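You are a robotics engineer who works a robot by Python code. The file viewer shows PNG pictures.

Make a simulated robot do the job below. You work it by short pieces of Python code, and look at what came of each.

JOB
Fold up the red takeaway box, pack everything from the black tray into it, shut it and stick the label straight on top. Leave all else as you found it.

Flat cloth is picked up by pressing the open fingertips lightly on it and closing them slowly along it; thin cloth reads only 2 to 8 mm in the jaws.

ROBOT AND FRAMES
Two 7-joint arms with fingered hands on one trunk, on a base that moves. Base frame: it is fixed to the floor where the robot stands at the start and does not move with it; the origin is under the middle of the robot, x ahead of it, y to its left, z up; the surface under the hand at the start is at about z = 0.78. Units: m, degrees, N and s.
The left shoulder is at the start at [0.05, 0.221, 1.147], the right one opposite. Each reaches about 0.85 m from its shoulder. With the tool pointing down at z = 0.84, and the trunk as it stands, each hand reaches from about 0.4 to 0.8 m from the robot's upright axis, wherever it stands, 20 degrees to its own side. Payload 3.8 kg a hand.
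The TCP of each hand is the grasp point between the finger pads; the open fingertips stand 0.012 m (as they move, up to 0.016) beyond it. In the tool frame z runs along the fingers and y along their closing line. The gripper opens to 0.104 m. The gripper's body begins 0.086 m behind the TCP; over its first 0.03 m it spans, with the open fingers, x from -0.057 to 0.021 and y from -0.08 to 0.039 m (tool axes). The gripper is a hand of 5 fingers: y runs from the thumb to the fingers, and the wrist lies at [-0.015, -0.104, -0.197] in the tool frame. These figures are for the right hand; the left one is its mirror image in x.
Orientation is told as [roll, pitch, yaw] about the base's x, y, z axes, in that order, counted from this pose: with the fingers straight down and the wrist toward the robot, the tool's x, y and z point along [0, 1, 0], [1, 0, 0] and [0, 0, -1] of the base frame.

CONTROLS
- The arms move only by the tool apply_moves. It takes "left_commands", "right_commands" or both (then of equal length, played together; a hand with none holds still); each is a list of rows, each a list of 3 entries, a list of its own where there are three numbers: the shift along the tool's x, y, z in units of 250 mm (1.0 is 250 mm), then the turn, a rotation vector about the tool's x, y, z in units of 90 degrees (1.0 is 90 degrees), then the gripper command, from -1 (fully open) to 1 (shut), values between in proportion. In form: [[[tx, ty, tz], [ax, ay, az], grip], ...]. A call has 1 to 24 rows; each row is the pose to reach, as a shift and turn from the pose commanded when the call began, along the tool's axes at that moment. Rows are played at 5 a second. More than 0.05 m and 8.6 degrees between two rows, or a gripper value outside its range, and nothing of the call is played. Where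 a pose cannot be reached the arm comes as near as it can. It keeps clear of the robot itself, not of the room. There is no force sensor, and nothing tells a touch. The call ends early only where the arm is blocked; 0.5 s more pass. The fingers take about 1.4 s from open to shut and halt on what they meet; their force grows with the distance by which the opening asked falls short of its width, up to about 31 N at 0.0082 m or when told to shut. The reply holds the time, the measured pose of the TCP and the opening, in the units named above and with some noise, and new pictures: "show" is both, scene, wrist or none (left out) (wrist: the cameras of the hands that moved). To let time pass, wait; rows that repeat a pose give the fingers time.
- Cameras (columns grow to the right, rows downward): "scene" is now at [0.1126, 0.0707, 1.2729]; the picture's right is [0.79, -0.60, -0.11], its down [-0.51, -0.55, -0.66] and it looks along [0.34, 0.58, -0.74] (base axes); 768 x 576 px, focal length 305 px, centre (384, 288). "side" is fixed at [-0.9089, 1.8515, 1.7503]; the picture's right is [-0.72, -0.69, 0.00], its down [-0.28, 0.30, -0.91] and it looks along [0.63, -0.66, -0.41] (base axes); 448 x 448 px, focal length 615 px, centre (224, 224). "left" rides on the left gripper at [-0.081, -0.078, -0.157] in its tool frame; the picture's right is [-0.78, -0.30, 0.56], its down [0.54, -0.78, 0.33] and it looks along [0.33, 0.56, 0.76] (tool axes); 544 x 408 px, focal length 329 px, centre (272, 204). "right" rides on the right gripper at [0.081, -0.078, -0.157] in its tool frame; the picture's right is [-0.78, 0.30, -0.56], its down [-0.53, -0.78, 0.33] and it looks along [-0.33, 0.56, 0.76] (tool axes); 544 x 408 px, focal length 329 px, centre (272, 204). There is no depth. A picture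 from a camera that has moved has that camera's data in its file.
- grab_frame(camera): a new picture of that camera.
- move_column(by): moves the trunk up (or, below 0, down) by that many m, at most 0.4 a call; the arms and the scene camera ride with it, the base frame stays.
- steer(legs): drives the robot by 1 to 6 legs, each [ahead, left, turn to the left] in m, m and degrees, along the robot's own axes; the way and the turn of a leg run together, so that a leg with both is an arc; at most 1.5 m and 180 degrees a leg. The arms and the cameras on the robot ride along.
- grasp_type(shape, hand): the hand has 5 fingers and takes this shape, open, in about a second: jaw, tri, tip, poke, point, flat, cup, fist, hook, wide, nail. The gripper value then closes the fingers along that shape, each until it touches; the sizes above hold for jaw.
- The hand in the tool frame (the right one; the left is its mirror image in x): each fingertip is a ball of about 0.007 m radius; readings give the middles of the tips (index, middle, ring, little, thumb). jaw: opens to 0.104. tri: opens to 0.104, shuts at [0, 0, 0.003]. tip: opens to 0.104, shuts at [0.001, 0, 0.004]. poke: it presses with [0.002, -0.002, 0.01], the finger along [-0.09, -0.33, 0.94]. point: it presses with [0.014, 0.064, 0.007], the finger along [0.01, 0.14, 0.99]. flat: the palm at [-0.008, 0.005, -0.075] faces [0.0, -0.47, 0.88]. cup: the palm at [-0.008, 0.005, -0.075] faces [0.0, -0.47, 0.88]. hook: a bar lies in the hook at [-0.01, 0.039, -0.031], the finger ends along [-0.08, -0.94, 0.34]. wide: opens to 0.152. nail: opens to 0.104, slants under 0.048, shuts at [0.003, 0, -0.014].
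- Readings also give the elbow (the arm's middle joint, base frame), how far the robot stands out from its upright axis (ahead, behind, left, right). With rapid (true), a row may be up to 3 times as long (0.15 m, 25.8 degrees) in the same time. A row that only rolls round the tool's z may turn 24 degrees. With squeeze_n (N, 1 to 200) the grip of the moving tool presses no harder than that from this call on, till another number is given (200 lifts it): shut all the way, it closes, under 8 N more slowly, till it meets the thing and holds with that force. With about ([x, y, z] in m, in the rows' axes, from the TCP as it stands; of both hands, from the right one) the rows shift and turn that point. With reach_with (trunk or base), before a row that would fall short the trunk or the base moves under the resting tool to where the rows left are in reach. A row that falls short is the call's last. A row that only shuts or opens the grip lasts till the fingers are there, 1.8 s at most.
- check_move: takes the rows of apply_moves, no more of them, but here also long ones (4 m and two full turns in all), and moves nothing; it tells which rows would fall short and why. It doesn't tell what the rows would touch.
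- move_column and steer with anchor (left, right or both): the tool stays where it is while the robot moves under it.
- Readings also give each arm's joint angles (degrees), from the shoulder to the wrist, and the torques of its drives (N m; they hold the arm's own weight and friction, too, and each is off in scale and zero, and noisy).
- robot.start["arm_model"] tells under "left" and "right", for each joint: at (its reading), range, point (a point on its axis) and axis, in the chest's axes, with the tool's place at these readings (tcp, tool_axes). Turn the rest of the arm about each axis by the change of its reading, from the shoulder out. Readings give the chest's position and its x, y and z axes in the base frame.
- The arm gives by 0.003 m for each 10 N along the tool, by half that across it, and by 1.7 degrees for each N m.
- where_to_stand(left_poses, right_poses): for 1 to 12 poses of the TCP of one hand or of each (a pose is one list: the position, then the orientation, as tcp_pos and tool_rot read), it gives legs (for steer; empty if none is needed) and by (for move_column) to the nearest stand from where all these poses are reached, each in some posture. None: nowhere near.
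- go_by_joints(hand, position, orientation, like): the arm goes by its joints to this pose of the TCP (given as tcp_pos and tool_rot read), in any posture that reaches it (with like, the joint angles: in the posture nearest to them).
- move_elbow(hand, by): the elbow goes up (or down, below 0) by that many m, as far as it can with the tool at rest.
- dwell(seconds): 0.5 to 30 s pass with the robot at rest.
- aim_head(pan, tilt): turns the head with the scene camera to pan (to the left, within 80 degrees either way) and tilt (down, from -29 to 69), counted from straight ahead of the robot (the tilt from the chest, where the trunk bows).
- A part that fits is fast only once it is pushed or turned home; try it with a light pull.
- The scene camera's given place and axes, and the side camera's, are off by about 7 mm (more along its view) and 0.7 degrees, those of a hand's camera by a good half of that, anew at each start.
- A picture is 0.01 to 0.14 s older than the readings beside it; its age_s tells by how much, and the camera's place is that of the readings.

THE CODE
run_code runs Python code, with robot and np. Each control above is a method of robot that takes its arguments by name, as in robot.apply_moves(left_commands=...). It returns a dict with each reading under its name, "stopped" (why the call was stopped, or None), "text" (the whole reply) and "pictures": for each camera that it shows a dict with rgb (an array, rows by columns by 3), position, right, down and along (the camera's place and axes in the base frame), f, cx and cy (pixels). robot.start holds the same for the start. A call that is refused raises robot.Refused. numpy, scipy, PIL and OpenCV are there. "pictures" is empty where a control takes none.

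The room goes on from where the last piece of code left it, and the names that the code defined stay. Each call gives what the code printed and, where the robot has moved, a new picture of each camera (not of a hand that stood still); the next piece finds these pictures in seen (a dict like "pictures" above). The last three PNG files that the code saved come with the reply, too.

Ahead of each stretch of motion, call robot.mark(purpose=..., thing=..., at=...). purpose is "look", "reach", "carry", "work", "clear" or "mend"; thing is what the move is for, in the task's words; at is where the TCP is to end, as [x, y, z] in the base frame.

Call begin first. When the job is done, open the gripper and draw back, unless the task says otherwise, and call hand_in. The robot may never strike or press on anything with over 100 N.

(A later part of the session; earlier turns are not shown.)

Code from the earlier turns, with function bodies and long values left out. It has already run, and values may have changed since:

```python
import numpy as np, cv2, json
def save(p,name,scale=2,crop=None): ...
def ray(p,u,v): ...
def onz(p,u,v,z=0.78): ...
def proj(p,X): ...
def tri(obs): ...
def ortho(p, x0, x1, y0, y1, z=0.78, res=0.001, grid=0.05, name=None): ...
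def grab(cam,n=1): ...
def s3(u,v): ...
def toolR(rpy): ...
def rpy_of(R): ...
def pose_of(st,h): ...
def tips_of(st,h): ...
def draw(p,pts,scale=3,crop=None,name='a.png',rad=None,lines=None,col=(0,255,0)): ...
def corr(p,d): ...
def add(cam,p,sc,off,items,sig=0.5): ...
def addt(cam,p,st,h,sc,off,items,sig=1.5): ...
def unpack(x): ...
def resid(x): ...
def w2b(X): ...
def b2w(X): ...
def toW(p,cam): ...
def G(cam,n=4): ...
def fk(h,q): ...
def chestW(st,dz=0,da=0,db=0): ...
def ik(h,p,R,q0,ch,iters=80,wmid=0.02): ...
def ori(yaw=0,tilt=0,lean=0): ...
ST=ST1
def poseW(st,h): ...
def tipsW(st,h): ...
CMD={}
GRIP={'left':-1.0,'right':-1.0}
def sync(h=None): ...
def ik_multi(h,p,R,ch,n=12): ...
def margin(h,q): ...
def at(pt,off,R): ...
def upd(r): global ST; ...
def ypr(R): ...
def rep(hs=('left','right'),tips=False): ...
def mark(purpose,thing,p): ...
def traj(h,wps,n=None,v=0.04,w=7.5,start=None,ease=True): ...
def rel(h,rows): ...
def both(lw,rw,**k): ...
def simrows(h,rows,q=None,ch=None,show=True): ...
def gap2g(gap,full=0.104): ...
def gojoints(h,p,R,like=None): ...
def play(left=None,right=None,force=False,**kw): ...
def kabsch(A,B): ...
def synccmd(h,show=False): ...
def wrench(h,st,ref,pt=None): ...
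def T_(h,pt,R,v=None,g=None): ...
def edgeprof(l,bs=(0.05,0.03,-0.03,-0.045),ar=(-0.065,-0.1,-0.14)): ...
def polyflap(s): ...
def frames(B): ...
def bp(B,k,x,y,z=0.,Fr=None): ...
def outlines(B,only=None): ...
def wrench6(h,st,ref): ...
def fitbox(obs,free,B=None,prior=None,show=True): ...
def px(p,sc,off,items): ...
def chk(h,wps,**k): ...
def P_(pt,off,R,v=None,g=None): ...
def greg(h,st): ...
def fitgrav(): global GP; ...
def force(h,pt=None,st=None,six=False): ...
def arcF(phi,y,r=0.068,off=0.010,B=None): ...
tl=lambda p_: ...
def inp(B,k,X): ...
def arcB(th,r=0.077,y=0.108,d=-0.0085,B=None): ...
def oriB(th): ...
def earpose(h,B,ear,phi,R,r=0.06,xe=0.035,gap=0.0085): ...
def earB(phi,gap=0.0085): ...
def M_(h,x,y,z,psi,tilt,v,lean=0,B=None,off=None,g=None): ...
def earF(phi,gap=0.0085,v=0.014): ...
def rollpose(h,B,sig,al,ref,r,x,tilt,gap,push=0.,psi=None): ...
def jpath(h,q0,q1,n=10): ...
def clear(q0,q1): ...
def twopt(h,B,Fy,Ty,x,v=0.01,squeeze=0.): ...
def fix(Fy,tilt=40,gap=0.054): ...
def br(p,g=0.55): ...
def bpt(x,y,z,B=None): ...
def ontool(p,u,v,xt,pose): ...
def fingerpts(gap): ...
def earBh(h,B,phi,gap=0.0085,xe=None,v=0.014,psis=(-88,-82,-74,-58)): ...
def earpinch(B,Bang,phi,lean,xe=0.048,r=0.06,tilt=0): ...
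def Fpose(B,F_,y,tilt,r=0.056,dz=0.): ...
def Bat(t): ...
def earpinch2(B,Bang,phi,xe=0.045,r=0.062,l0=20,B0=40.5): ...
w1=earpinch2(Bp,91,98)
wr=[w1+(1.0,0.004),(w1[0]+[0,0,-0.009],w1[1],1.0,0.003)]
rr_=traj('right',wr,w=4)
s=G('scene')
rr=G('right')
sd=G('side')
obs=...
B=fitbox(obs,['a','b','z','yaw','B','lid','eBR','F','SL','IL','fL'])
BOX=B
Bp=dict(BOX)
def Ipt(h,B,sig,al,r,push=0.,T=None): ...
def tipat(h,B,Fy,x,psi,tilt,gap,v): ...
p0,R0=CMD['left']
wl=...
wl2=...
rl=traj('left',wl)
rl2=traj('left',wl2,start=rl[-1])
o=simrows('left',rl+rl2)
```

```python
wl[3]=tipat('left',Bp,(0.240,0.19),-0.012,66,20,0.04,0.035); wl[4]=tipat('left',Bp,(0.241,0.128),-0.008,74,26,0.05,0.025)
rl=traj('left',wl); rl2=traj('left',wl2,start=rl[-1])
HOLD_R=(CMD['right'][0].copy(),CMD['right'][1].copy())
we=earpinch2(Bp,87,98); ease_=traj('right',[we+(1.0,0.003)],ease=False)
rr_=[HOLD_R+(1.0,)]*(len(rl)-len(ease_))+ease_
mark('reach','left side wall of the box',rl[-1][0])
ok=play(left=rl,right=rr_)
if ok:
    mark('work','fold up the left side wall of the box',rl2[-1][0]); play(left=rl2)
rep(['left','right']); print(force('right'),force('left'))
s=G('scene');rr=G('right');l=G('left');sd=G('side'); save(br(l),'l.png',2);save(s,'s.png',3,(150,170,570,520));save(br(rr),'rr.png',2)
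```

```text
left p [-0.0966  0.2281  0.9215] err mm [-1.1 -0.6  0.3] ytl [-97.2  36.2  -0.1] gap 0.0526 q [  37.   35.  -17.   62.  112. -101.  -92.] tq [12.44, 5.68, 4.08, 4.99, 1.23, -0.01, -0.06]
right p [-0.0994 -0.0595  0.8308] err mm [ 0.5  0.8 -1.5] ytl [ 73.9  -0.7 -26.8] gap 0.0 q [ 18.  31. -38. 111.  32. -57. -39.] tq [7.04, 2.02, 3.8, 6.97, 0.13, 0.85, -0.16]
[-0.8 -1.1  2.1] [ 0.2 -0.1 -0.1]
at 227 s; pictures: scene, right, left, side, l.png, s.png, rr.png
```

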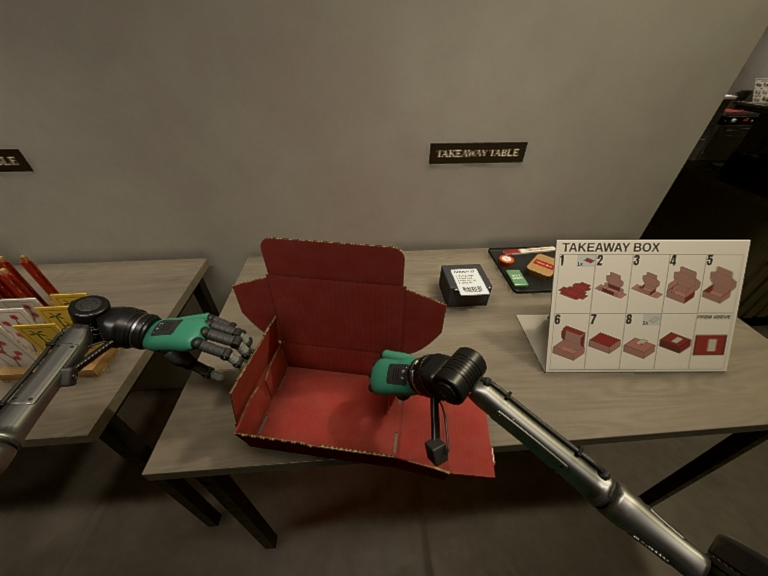

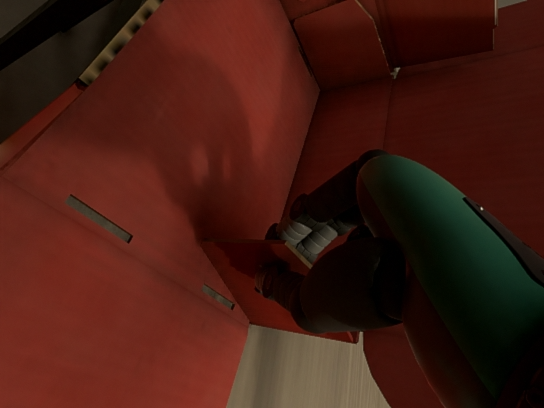

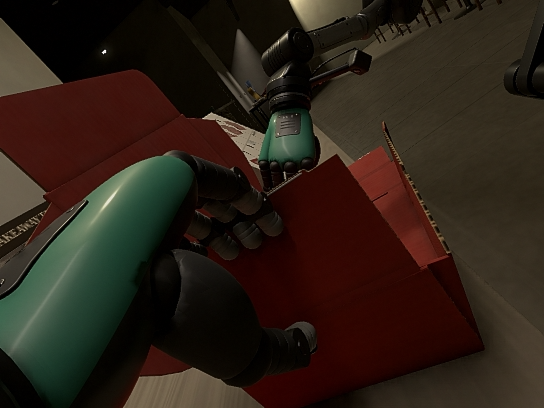

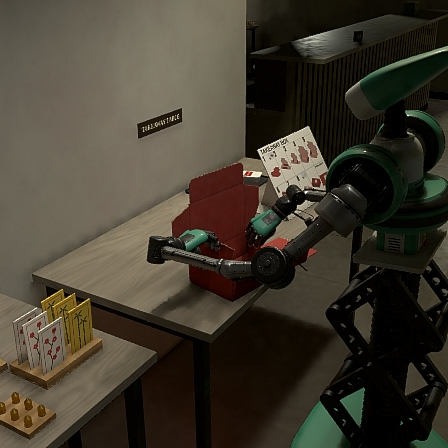

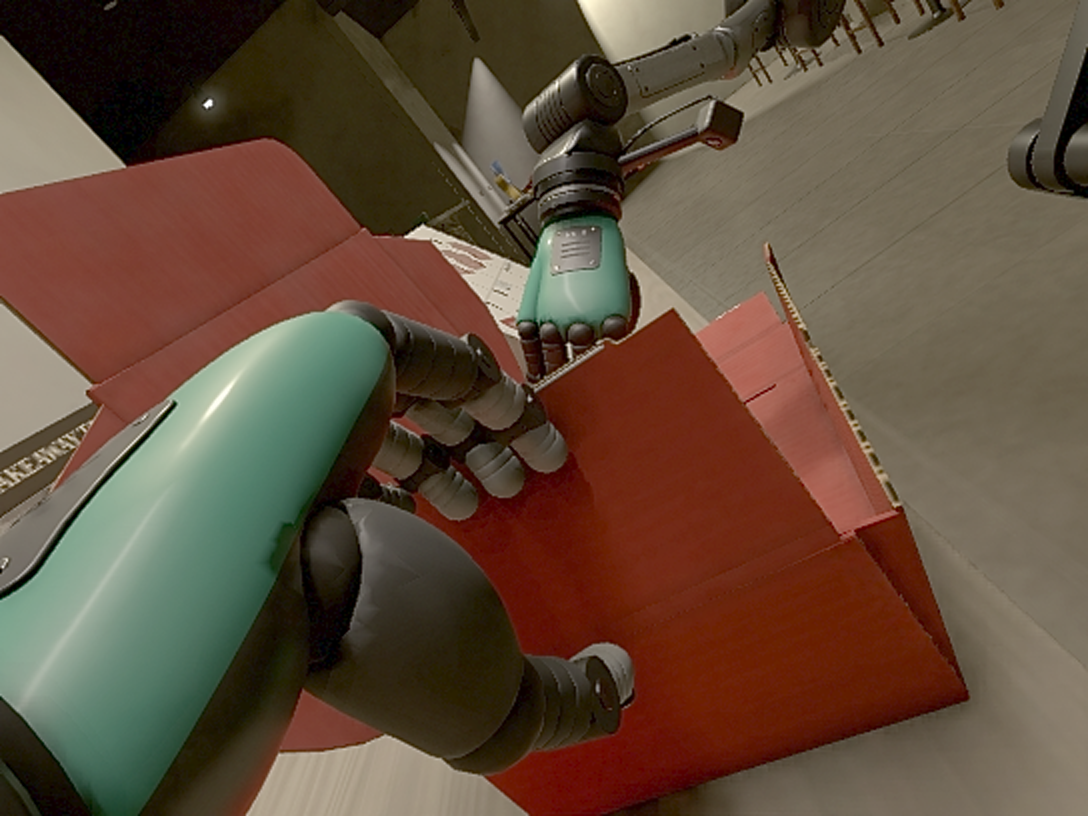

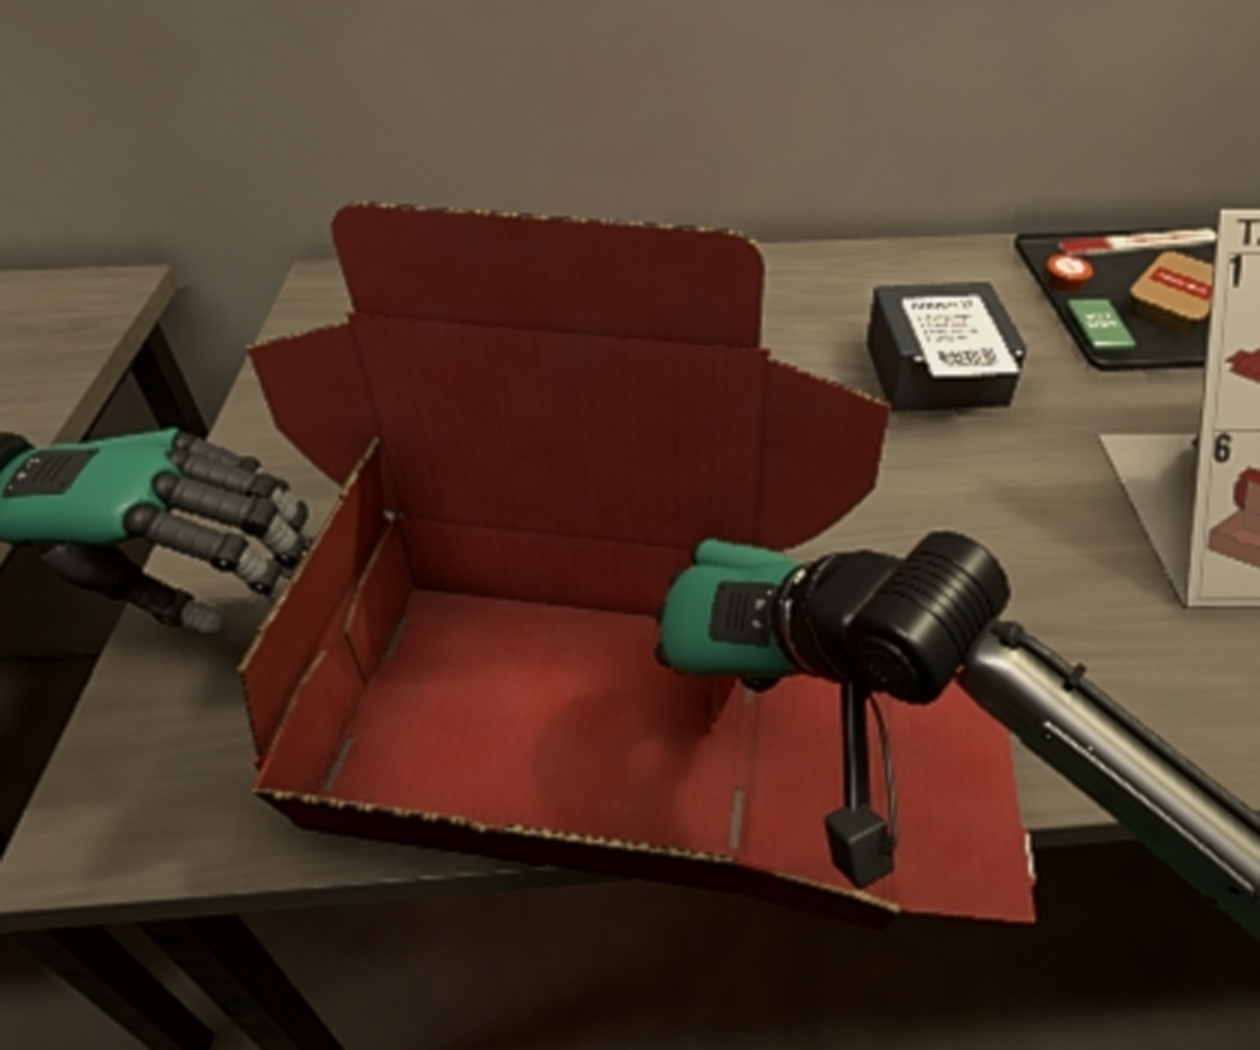

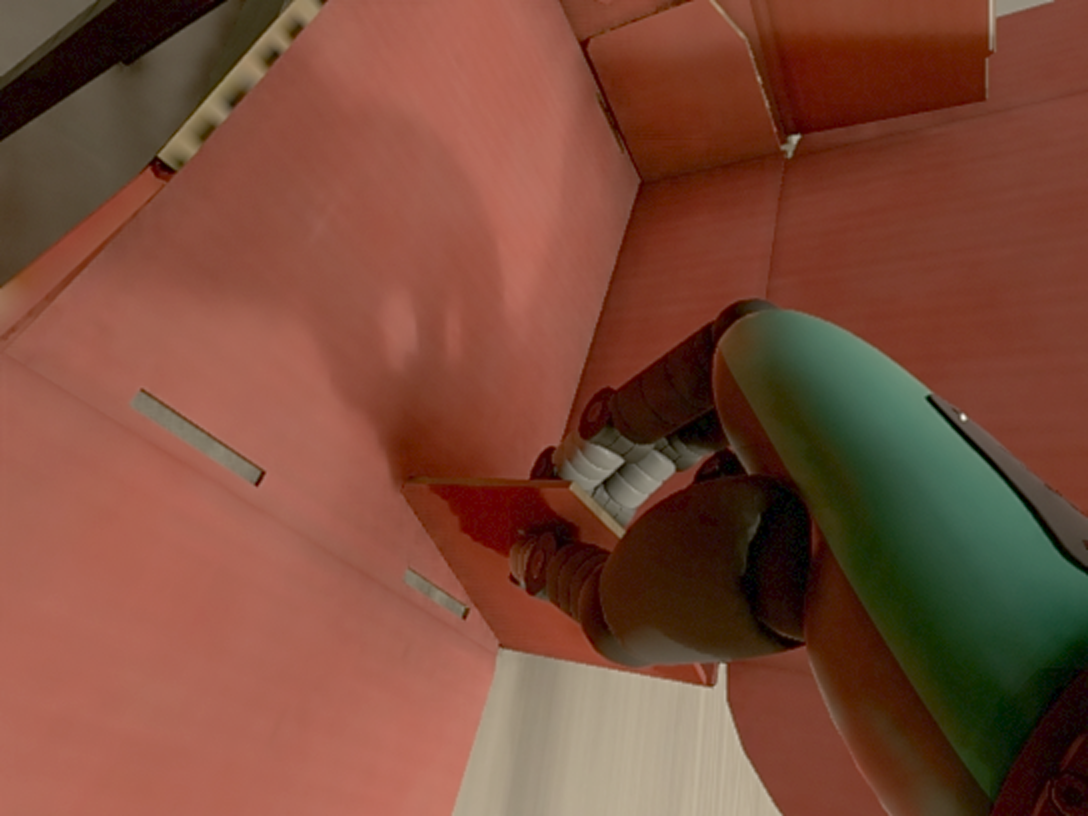

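```python
obs=px(s,3,(150,170),[('IL',.0853,.0807,377,438),('IL',-.0853,.0807,241,669),('IR',-.0853,-.0807,1035,921),('fL',.1465,.073,249,349),('fR',.1465,-.073,889,408),('lid',.181,.125,349,315),('lid',.181,-.125,767,350),('F',-.082,.135,256,791),('base',-.049,-.1314,738,818),('base',-.049,.1314,339,762),('eFL',-.0637,.087,325,651),('eBL',.0656,.087,346,630),('eFR',-.0637,-.087,898,909)])
obs+=px(l,2,(0,0),[('IL',-.0853,.0807,674,309,-0.0015),('SL',-.092,.083,856,536,-0.0015),('SL',-.092,0,969,698,-0.0015),('F',-.082,.135,901,507),('lid',.181,.125,90,388)])
obs+=px(rr,2,(0,0),[('base',.049,-.1314,437,594),('base',-.049,-.1314,198,438),('base',.0939,-.1364,499,648),('eBR',.0656,-.087,571,484),('F',-.082,-.135,165,170),('IL',.0853,.0807,986,100)])
BOX.update(SL=85,TL=4,IL=14,yaw=-13)
B=fitbox(obs,['a','b','z','yaw','B','lid','eBR','F','SL','IL','eFL','eBL']); BOX=B
print(inp(B,'IL',tipsW(ST,'left')).round(4)); print(inp(B,'eBR',tipsW(ST,'right')).round(4))
```

```text
{'a': -0.1046, 'b': 0.0626, 'z': 0.7807, 'yaw': -12.086, 'B': 89.0236, 'lid': -0.2438, 'eBR': 106.7914, 'F': 80.0423, 'SL': 88.393, 'IL': 9.5687, 'eFL': 89.8232, 'eBL': 90.3024} res 3.5 [ 0.3  0.1  0.6  0.4 -0.9  0.3 -0.5 -1.   0.1 -0.5  0.2 -1.5 -0.5 -0.5 -1.3 -0.5 -1.2  0.2 -0.3  0.2 -0.1  0.5 -0.   0.3 -0.6 -1.  -1.1 -2.  -0.3  1.6  2.3  3.5 -1.1
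  1.5 -1.8 -2.9 -0.5 -0.7  0.5 -0.2  0.1  0.9  0.   0.  -2.2  1.8  2.6 -0.6]
[[-0.0302  0.0663 -0.0094]
 [-0.0132  0.0665 -0.0093]
 [ 0.0044  0.0683 -0.0127]
 [ 0.0178  0.0774 -0.0226]
 [-0.0289  0.0163 -0.0555]]
[[ 0.0436 -0.0684  0.0031]
 [ 0.0516 -0.0539  0.0049]
 [ 0.0626 -0.04    0.0045]
 [ 0.0805 -0.0345  0.0062]
 [ 0.0467 -0.0622 -0.0075]]
at 227 s; pictures: none, as the robot has not moved
```

```python
Bp=dict(BOX); Bp.update(roll=0,pitch=0,z=0.7812); Y=Bp['yaw']
rr_=traj('right',[(np.array([-0.102,-0.060,0.817]),HOLD_R[1],1.0,0.004)],ease=False)
XL=-0.018
wl=[]
for sg,al,r,pu,Ty in [(90,28,0.071,0,None),(90,44,0.071,0,None),(90,60,0.069,0.0005,(0.150,0.074)),(90,80,0.066,0.001,(0.149,0.070)),(90,100,0.064,0.001,(0.1485,0.064))]:
    Fy=Ipt('left',Bp,sg,al,r,pu); Ty=fix(Fy,37,0.062 if al<40 else 0.072) if Ty is None else Ty
    w=twopt('left',Bp,Fy,Ty,XL,0.009); wl.append(w); print(Fy.round(4),np.round(Ty,3),ypr(w[1]),round((1-w[2])/2*0.104,3))
rl=[(CMD['left'][0],CMD['left'][1],GRIP['left'])]*(len(rr_)-1)+traj('left',wl); print(len(rl)); simrows('left',rl)
mark('work','roll the left inner wall over the ears',rl[-1][0])
play(left=rl,right=rr_)
rep(['left','right']); print(force('right'),force('left'))
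s=G('scene');rr=G('right');l=G('left');sd=G('side'); save(br(l),'l.png',2);save(s,'s.png',4,(180,250,480,490));save(br(rr),'rr.png',2)
```

```text
[0.1115 0.1566] [0.173 0.11 ] [-102.1   37.     0. ] 0.062
[0.0937 0.1469] [0.163 0.095] [-102.1   37.     0. ] 0.072
[0.0808 0.1313] [0.15  0.074] [-102.1   39.6    0. ] 0.075
[0.0724 0.1086] [0.149 0.07 ] [-102.1   26.7    0. ] 0.071
[0.0713 0.0859] [0.148 0.064] [-102.1   15.8    0. ] 0.065
15
left 15 rows worst [0.    0.006] margin 14 q [ 42.  39. -40.  73. 104. -86. -89.] elbow [-0.37  0.39  1.05]
left p [-0.1024  0.1751  0.861 ] err mm [-3.3  0.8  1.4] ytl [-102.   16.    0.] gap 0.0588 q [ 38.  34. -29.  73.  95. -92. -88.] tq [10.31, 2.38, 3.2, 4.22, 0.74, 0.03, -0.12]
right p [-0.1004 -0.0575  0.8264] err mm [1.6 2.5 9.4] ytl [ 73.4   1.3 -31.4] gap 0.0 q [ 15.  31. -38. 112.  28. -52. -39.] tq [-0.34, 5.86, -0.68, 0.54, 0.46, -1.57, 0.14]
[ 0.4 -0.  17.9] [1.1 2.1 4.6]
at 231 s; pictures: scene, right, left, side, l.png, s.png, rr.png
```

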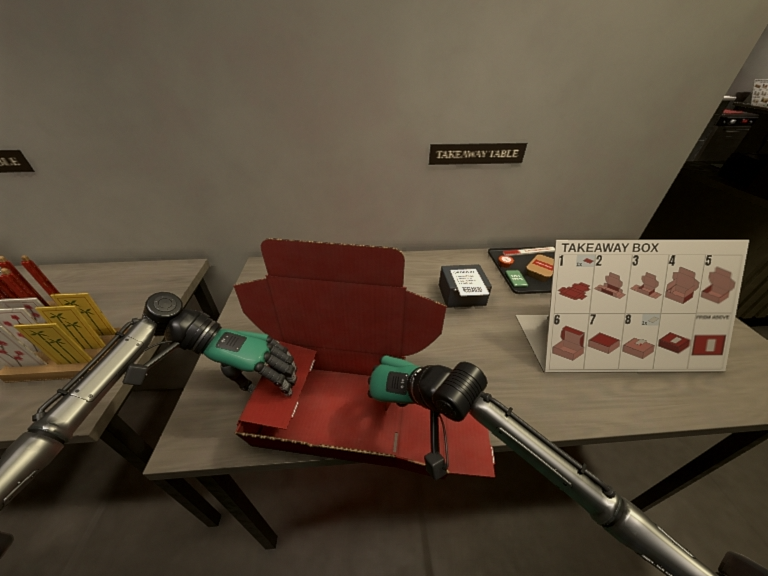

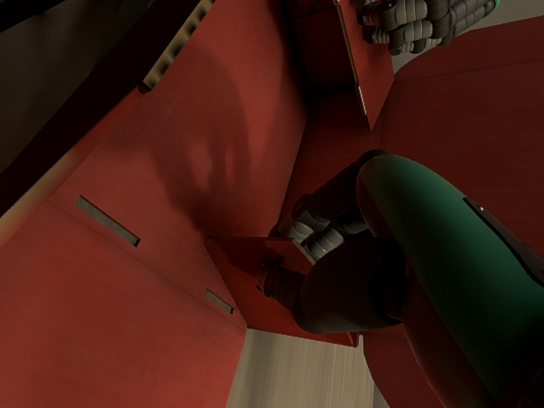

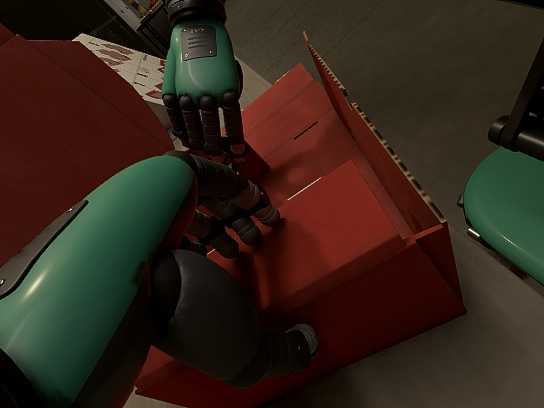

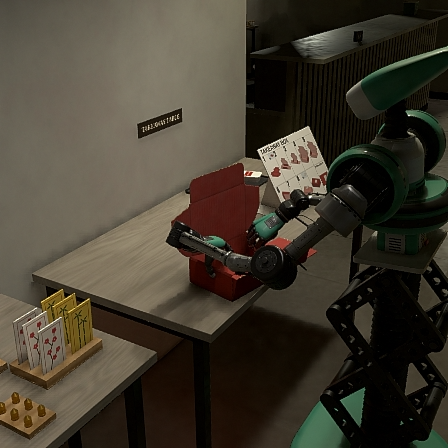

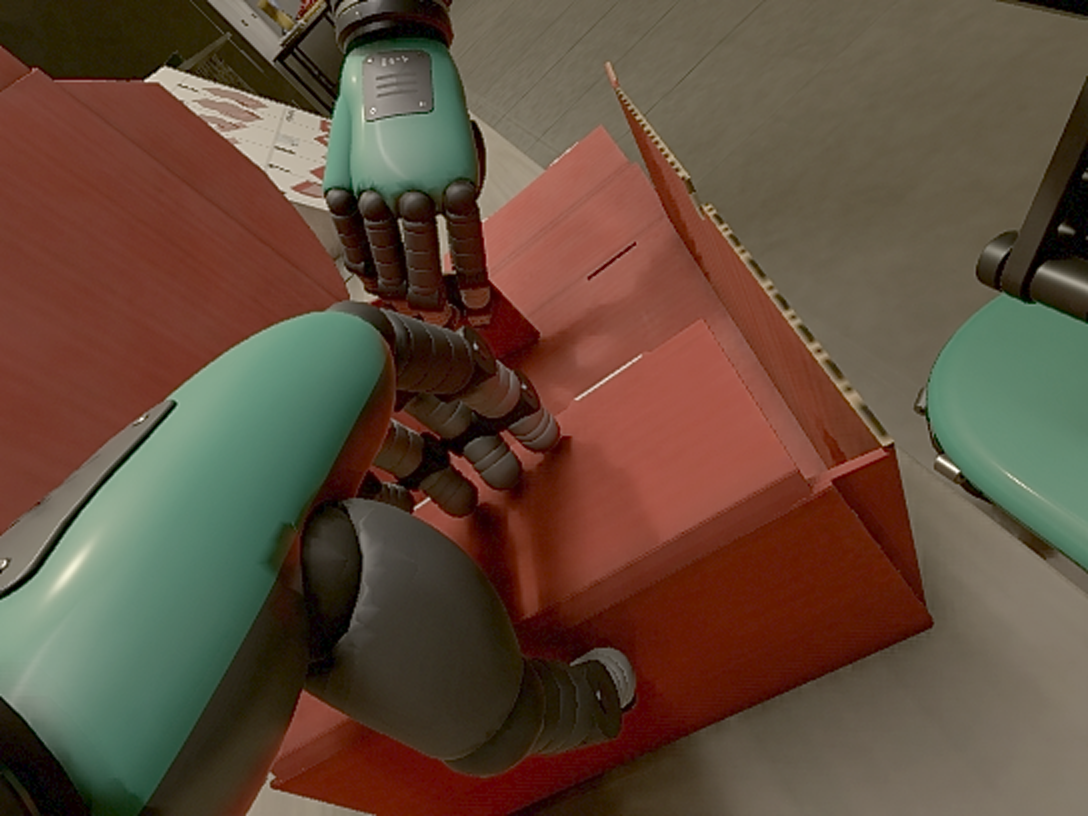

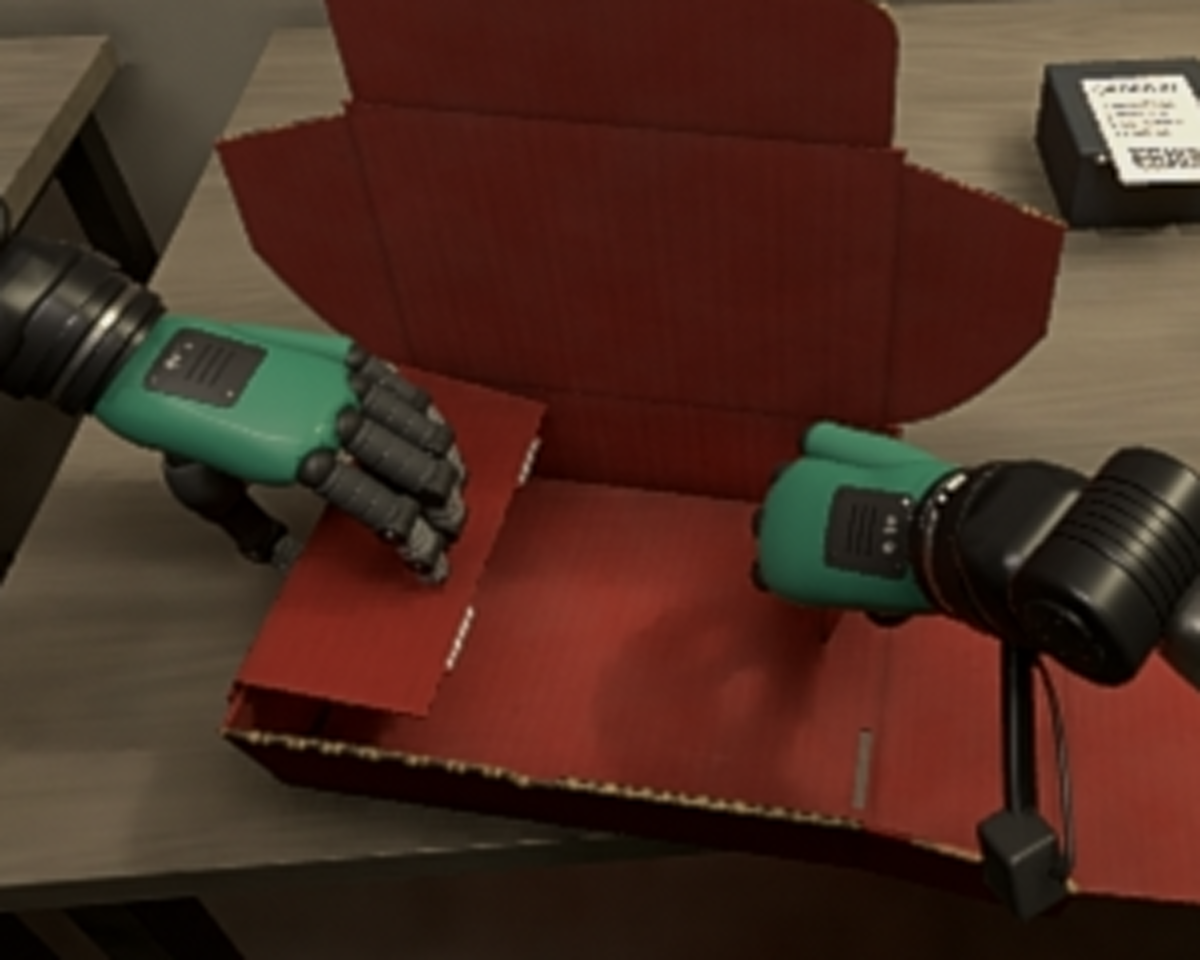

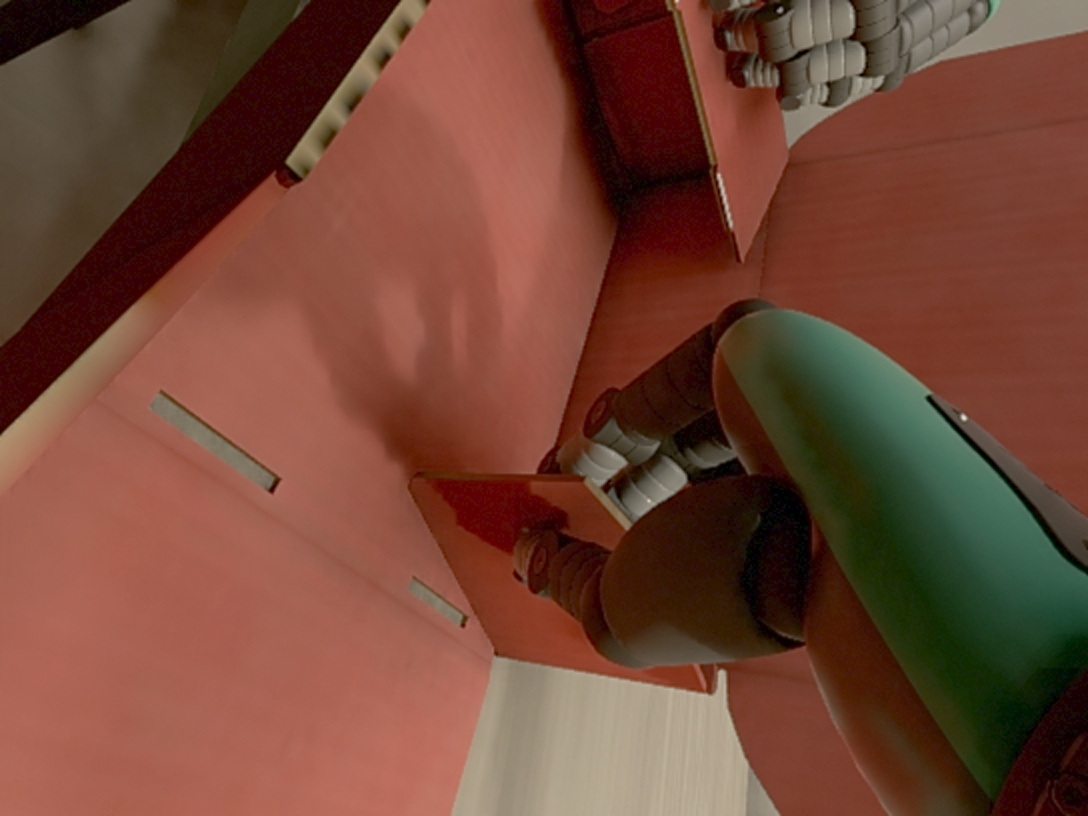

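```python
obs=px(s,4,(180,250),[('IL',.0853,.0807,546,405),('IL',-.0853,.0807,426,716),('F',-.082,.135,225,735),('base',-.049,-.1314,863,770),('lid',.181,.125,345,101),('lid',.181,-.125,904,150)])
obs+=px(l,2,(0,0),[('IL',-.0853,.0807,707,320,-0.0015),('SL',-.092,.083,830,486,-0.0015),('SL',-.092,0,932,626,-0.0015),('F',-.082,.135,890,443),('IL',-.089,0,798,470,-0.0015),('base',-.049,-.1314,612,261),('IR',-.0853,-.0807,601,127),('SL',.092,.083,272,783,-0.0015)])
obs+=px(rr,2,(0,0),[('base',.049,-.1314,438,602),('base',-.049,-.1314,216,441),('base',.0939,-.1364,496,657),('F',-.082,-.135,293,174),('IL',.0853,.0807,741,260)])
BOX.update(SL=90,TL=40,IL=60)
B=fitbox(obs,['a','b','z','yaw','B','F','SL','TL','IL'],prior={'B':(91,1)}); BOX=B
print(inp(B,'IL',tipsW(ST,'left')).round(4)); print(inp(B,'base',tipsW(ST,'left')).round(4))
draw(br(l),[],2,None,'l.png',lines=outlines(B,['SL','TL','IL','F','eFL']))
```

```text
{'a': -0.1051, 'b': 0.0626, 'z': 0.7824, 'yaw': -12.1051, 'B': 90.2347, 'F': 80.3386, 'SL': 90.9306, 'TL': -4.8668, 'IL': 106.7409} res 2.7 [-1.8  0.  -2.4  0.  -1.9 -1.5 -0.8 -0.1 -0.6 -0.3 -0.9  0.2 -1.4  1.7 -0.9 -1.7  2.5  1.4 -2.4  0.6 -0.4 -2.3  0.8  1.7  0.3  0.2 -2.7  1.5  0.3 -0.5  0.1 -0.2 -0.5
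  0.4 -2.3  0.6  1.  -2.2 -0.8]
[[-0.0272  0.065  -0.0105]
 [-0.0093  0.0614 -0.0088]
 [ 0.0083  0.0594 -0.0101]
 [ 0.022   0.0548 -0.0221]
 [-0.0209 -0.0015  0.0247]]
[[-0.0272  0.0714  0.0858]
 [-0.0093  0.0753  0.085 ]
 [ 0.0083  0.0769  0.0866]
 [ 0.022   0.0788  0.0994]
 [-0.0209  0.144   0.0662]]
at 231 s; pictures: l.png
```

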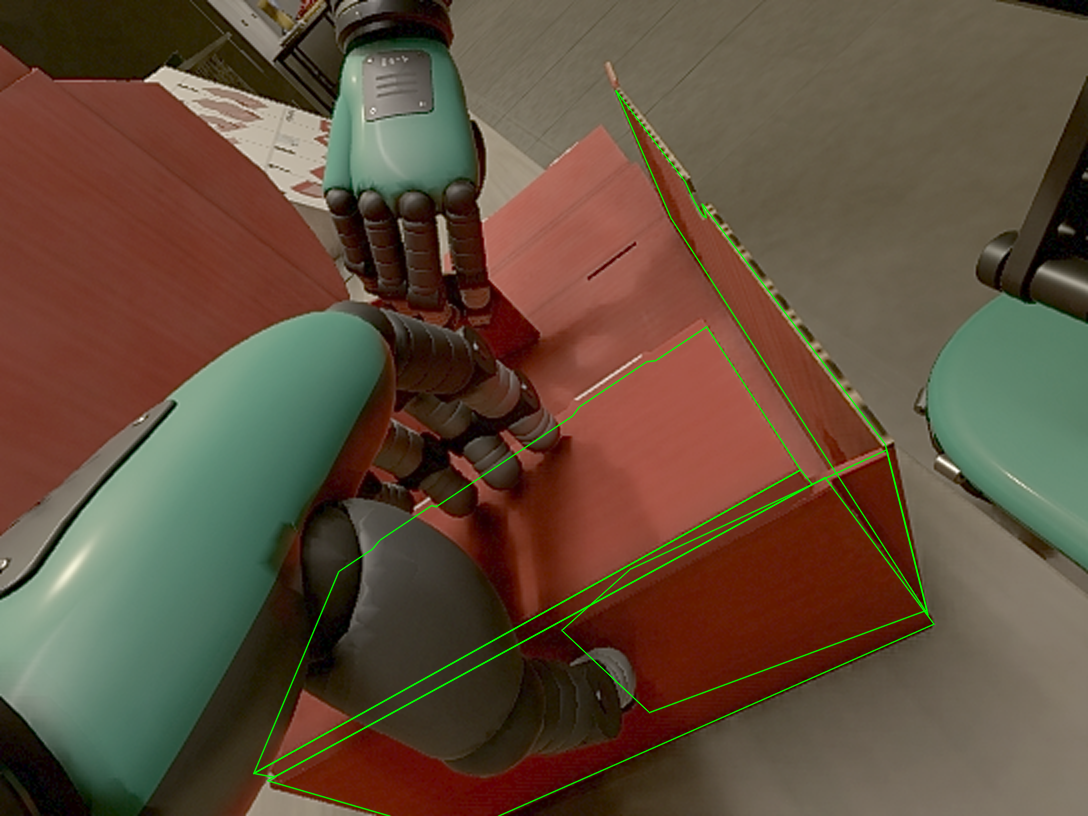

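```python
wl=[]
for al,r,Ty in [(120,0.064,(0.148,0.054)),(140,0.063,(0.148,0.042)),(158,0.061,(0.148,0.031))]:
    Fy=Ipt('left',Bp,90,al,r,0.001); w=twopt('left',Bp,Fy,Ty,XL,0.007); wl.append(w); print(Fy.round(4),ypr(w[1]),round((1-w[2])/2*0.104,3))
rl=traj('left',wl,w=4); print(len(rl)); simrows('left',rl)
mark('work','fold the left inner wall down',rl[-1][0])
play(left=rl)
rep(['left','right']); print(force('right'),force('left'))
s=G('scene');rr=G('right');l=G('left');sd=G('side'); save(br(l),'l.png',2);save(s,'s.png',5,(190,310,400,490));save(br(rr),'rr.png',4,(200,0,450,180))
print(inp(Bp,'base',tipsW(ST,'left')).round(4))
```

```text
[0.0746 0.063 ] [-102.1    7.     0. ] 0.059
[0.086  0.0436] [-102.1    1.5    0. ] 0.047
[0.1016 0.0316] [-102.1    0.7    0. ] 0.031
8
left 8 rows worst [0.    0.003] margin 25 q [ 45.  39. -48.  74.  92. -80. -84.] elbow [-0.37  0.39  1.05]
STOPPED: stopped in row 8 (left hand): the arm was blocked; the commanded pose is now the measured one
['stopped in row 8 (left hand): the arm was blocked; the commanded pose is now the measured one']
left p [-0.0945  0.1786  0.8444] err mm [0. 0. 0.] ytl [-102.8    6.2    1.2] gap 0.0558 q [ 39.  34. -33.  77.  87. -89. -85.] tq [10.74, 5.54, 3.76, 2.89, -0.77, 0.4, -0.19]
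right p [-0.0984 -0.0572  0.8284] err mm [ 3.6  2.8 11.4] ytl [ 73.7   1.3 -31.1] gap 0.0 q [ 16.  31. -38. 112.  28. -52. -39.] tq [4.27, 3.37, 3.2, 5.0, -0.13, 0.26, -0.06]
[-1.9 -0.2  6.8] [-2.3 -3.5  7.5]
[[-0.023   0.077   0.0627]
 [-0.0036  0.0756  0.0643]
 [ 0.0125  0.0801  0.0684]
 [ 0.0271  0.0823  0.0794]
 [-0.0141  0.1467  0.0573]]
at 233 s; pictures: scene, left, side, l.png, s.png, rr.png
```

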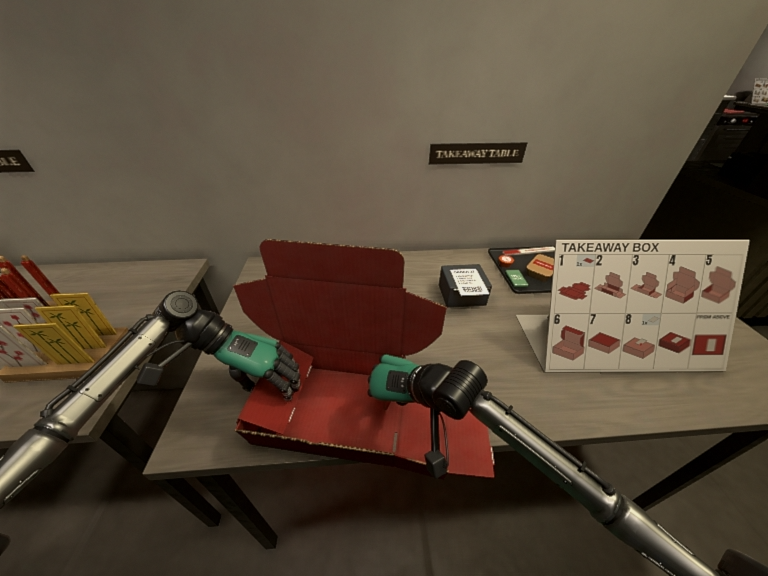

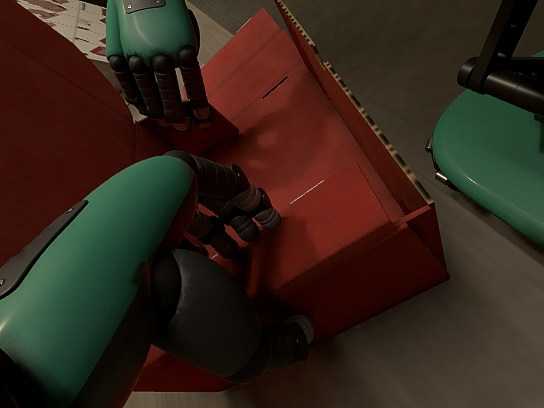

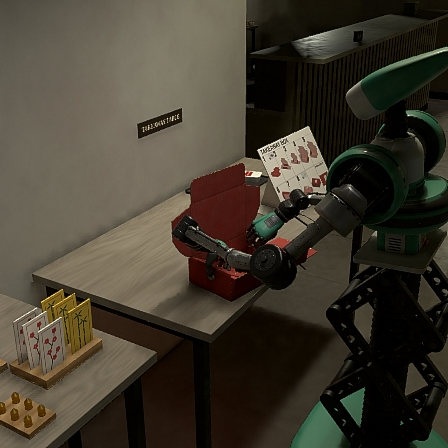

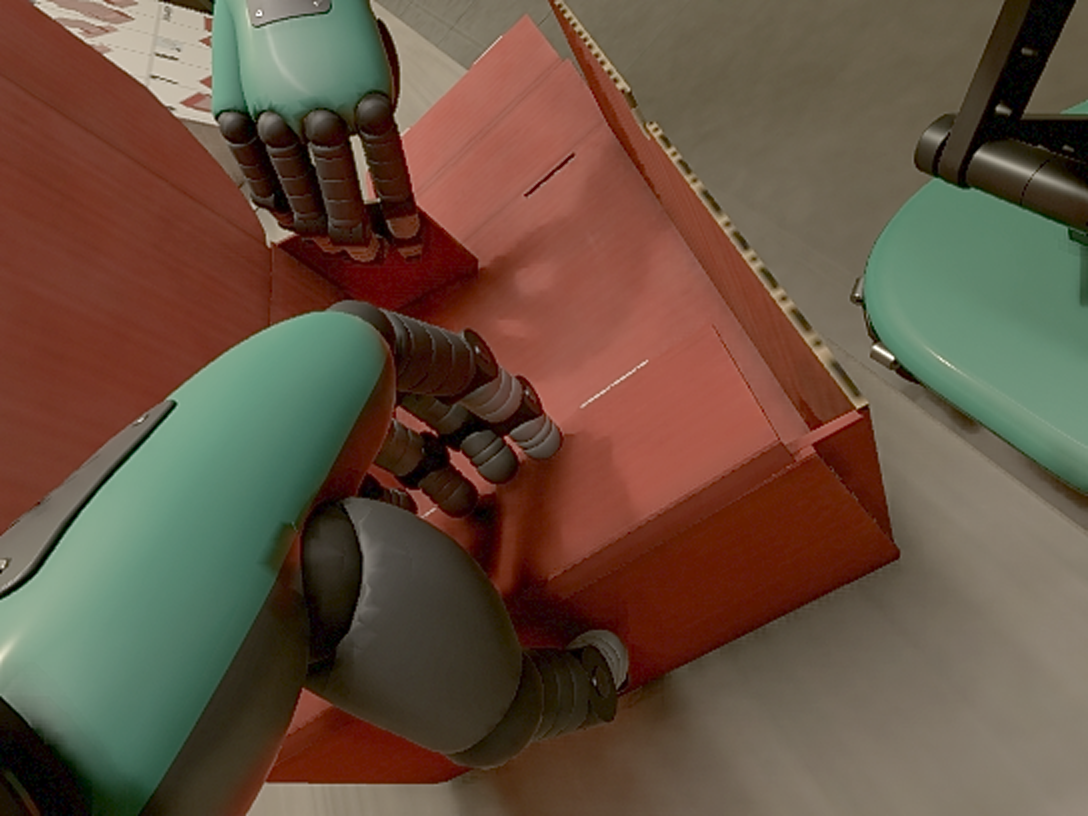

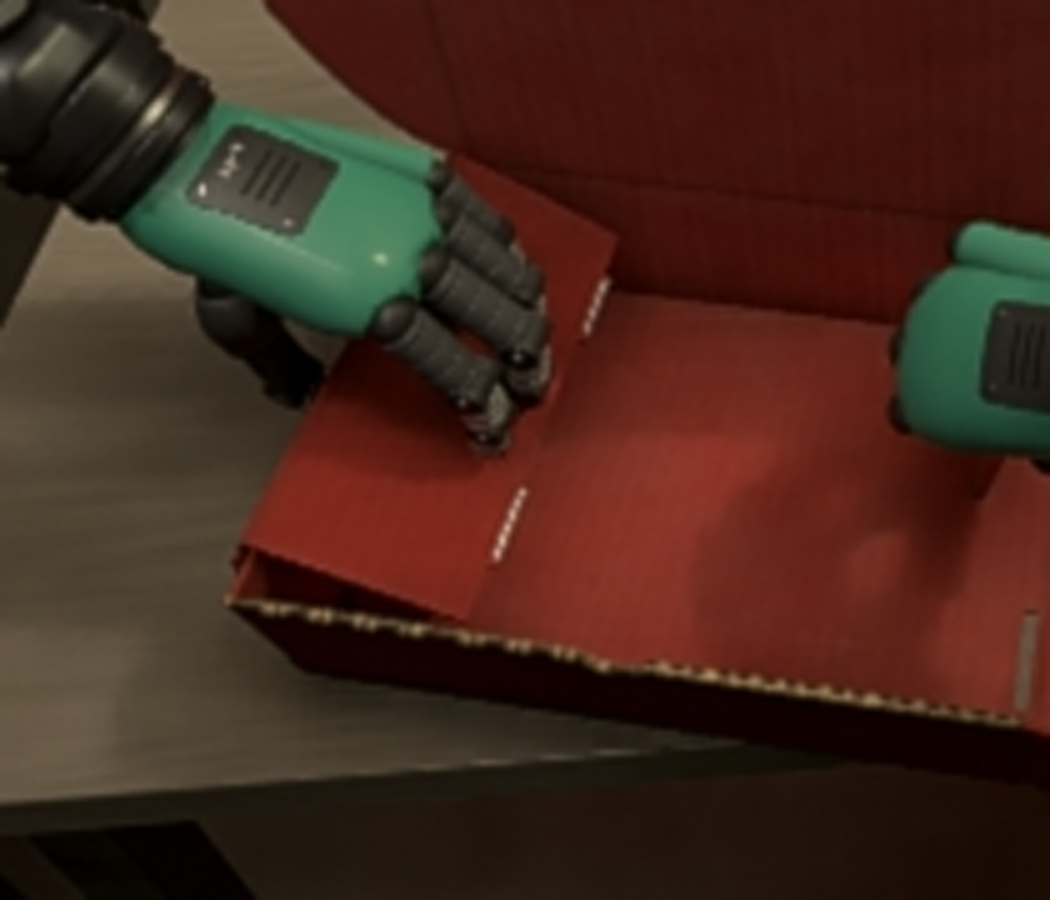

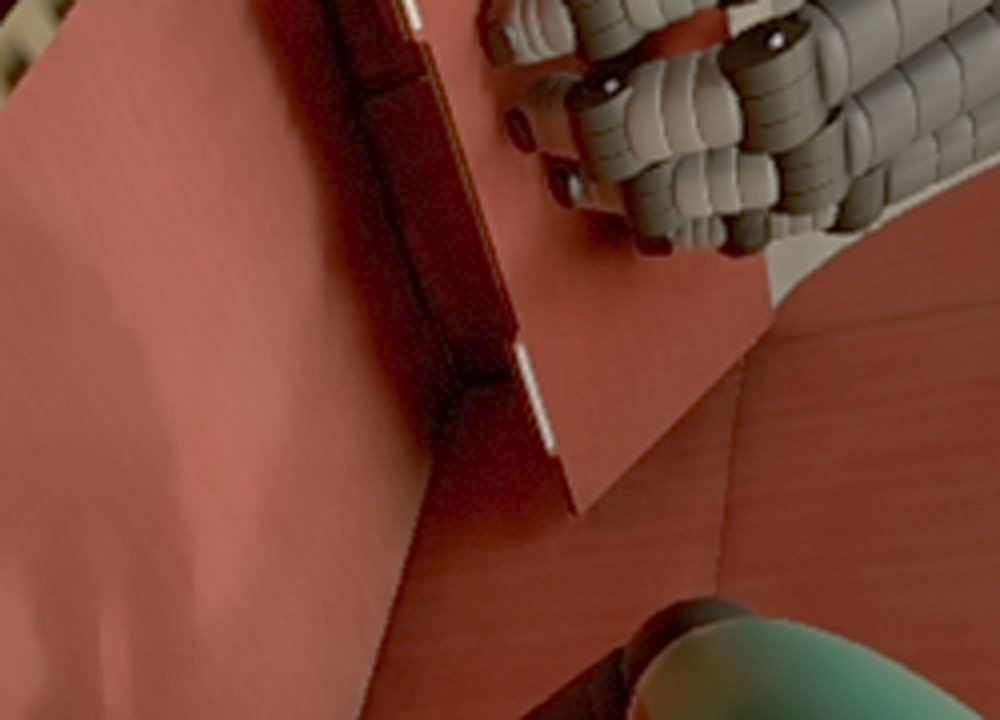

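```python
l=G('left',10); s=G('scene',10); rr=G('right',10); sd=G('side',8)
save(br(l,0.5),'l.png',10,(360,170,460,260)); save(br(rr,0.5),'rr.png',9,(330,30,430,130)); save(br(sd,0.5),'sd.png',12,(180,230,270,310))
synccmd('left',True); synccmd('right',True); rep(['left','right'],True); print(GRIP)
```

```text
left cmd shift mm [ 0.4  1.  -3.2] [-102.6    4.9    1.2] rms 0.00082
right cmd shift mm [4.1 1.  7.7] [ 73.7   1.1 -31.2] rms 0.00043
left p [-0.0945  0.1786  0.8444] err mm [-0.4 -1.   3.2] ytl [-102.8    6.2    1.2] gap 0.0558 q [ 39.  34. -33.  77.  87. -89. -85.] tq [10.74, 5.54, 3.76, 2.89, -0.77, 0.4, -0.19]
   tips tool [[-0.0081, 0.0383, 0.0045], [0.0113, 0.0396, 0.0034], [0.0275, 0.0353, -0.0008], [0.0423, 0.0341, -0.0117], [-0.0002, -0.0317, 0.0025]] 
   tips W [[-0.111, 0.1427, 0.8439], [-0.0923, 0.1373, 0.8455], [-0.0756, 0.1384, 0.8496], [-0.0608, 0.1374, 0.8606], [-0.0877, 0.209, 0.8385]]
right p [-0.0984 -0.0572  0.8284] err mm [-0.5  1.8  3.7] ytl [ 73.7   1.3 -31.1] gap 0.0 q [ 16.  31. -38. 112.  28. -52. -39.] tq [4.27, 3.37, 3.2, 5.0, -0.13, 0.26, -0.06]
   tips tool [[0.0053, 0.0076, 0.0036], [-0.0137, 0.0042, 0.003], [-0.0272, 0.0006, 0.0001], [-0.0417, 0.0009, -0.0132], [0.0003, -0.0048, 0.0021]] 
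   tips W [[-0.0989, -0.0491, 0.8227], [-0.0845, -0.0569, 0.833], [-0.0759, -0.0632, 0.8424], [-0.0705, -0.0648, 0.8613], [-0.0989, -0.062, 0.8264]]
{'left': 0.39582937626190673, 'right': 1.0}
at 233 s; pictures: scene, side, l.png, rr.png, sd.png
```

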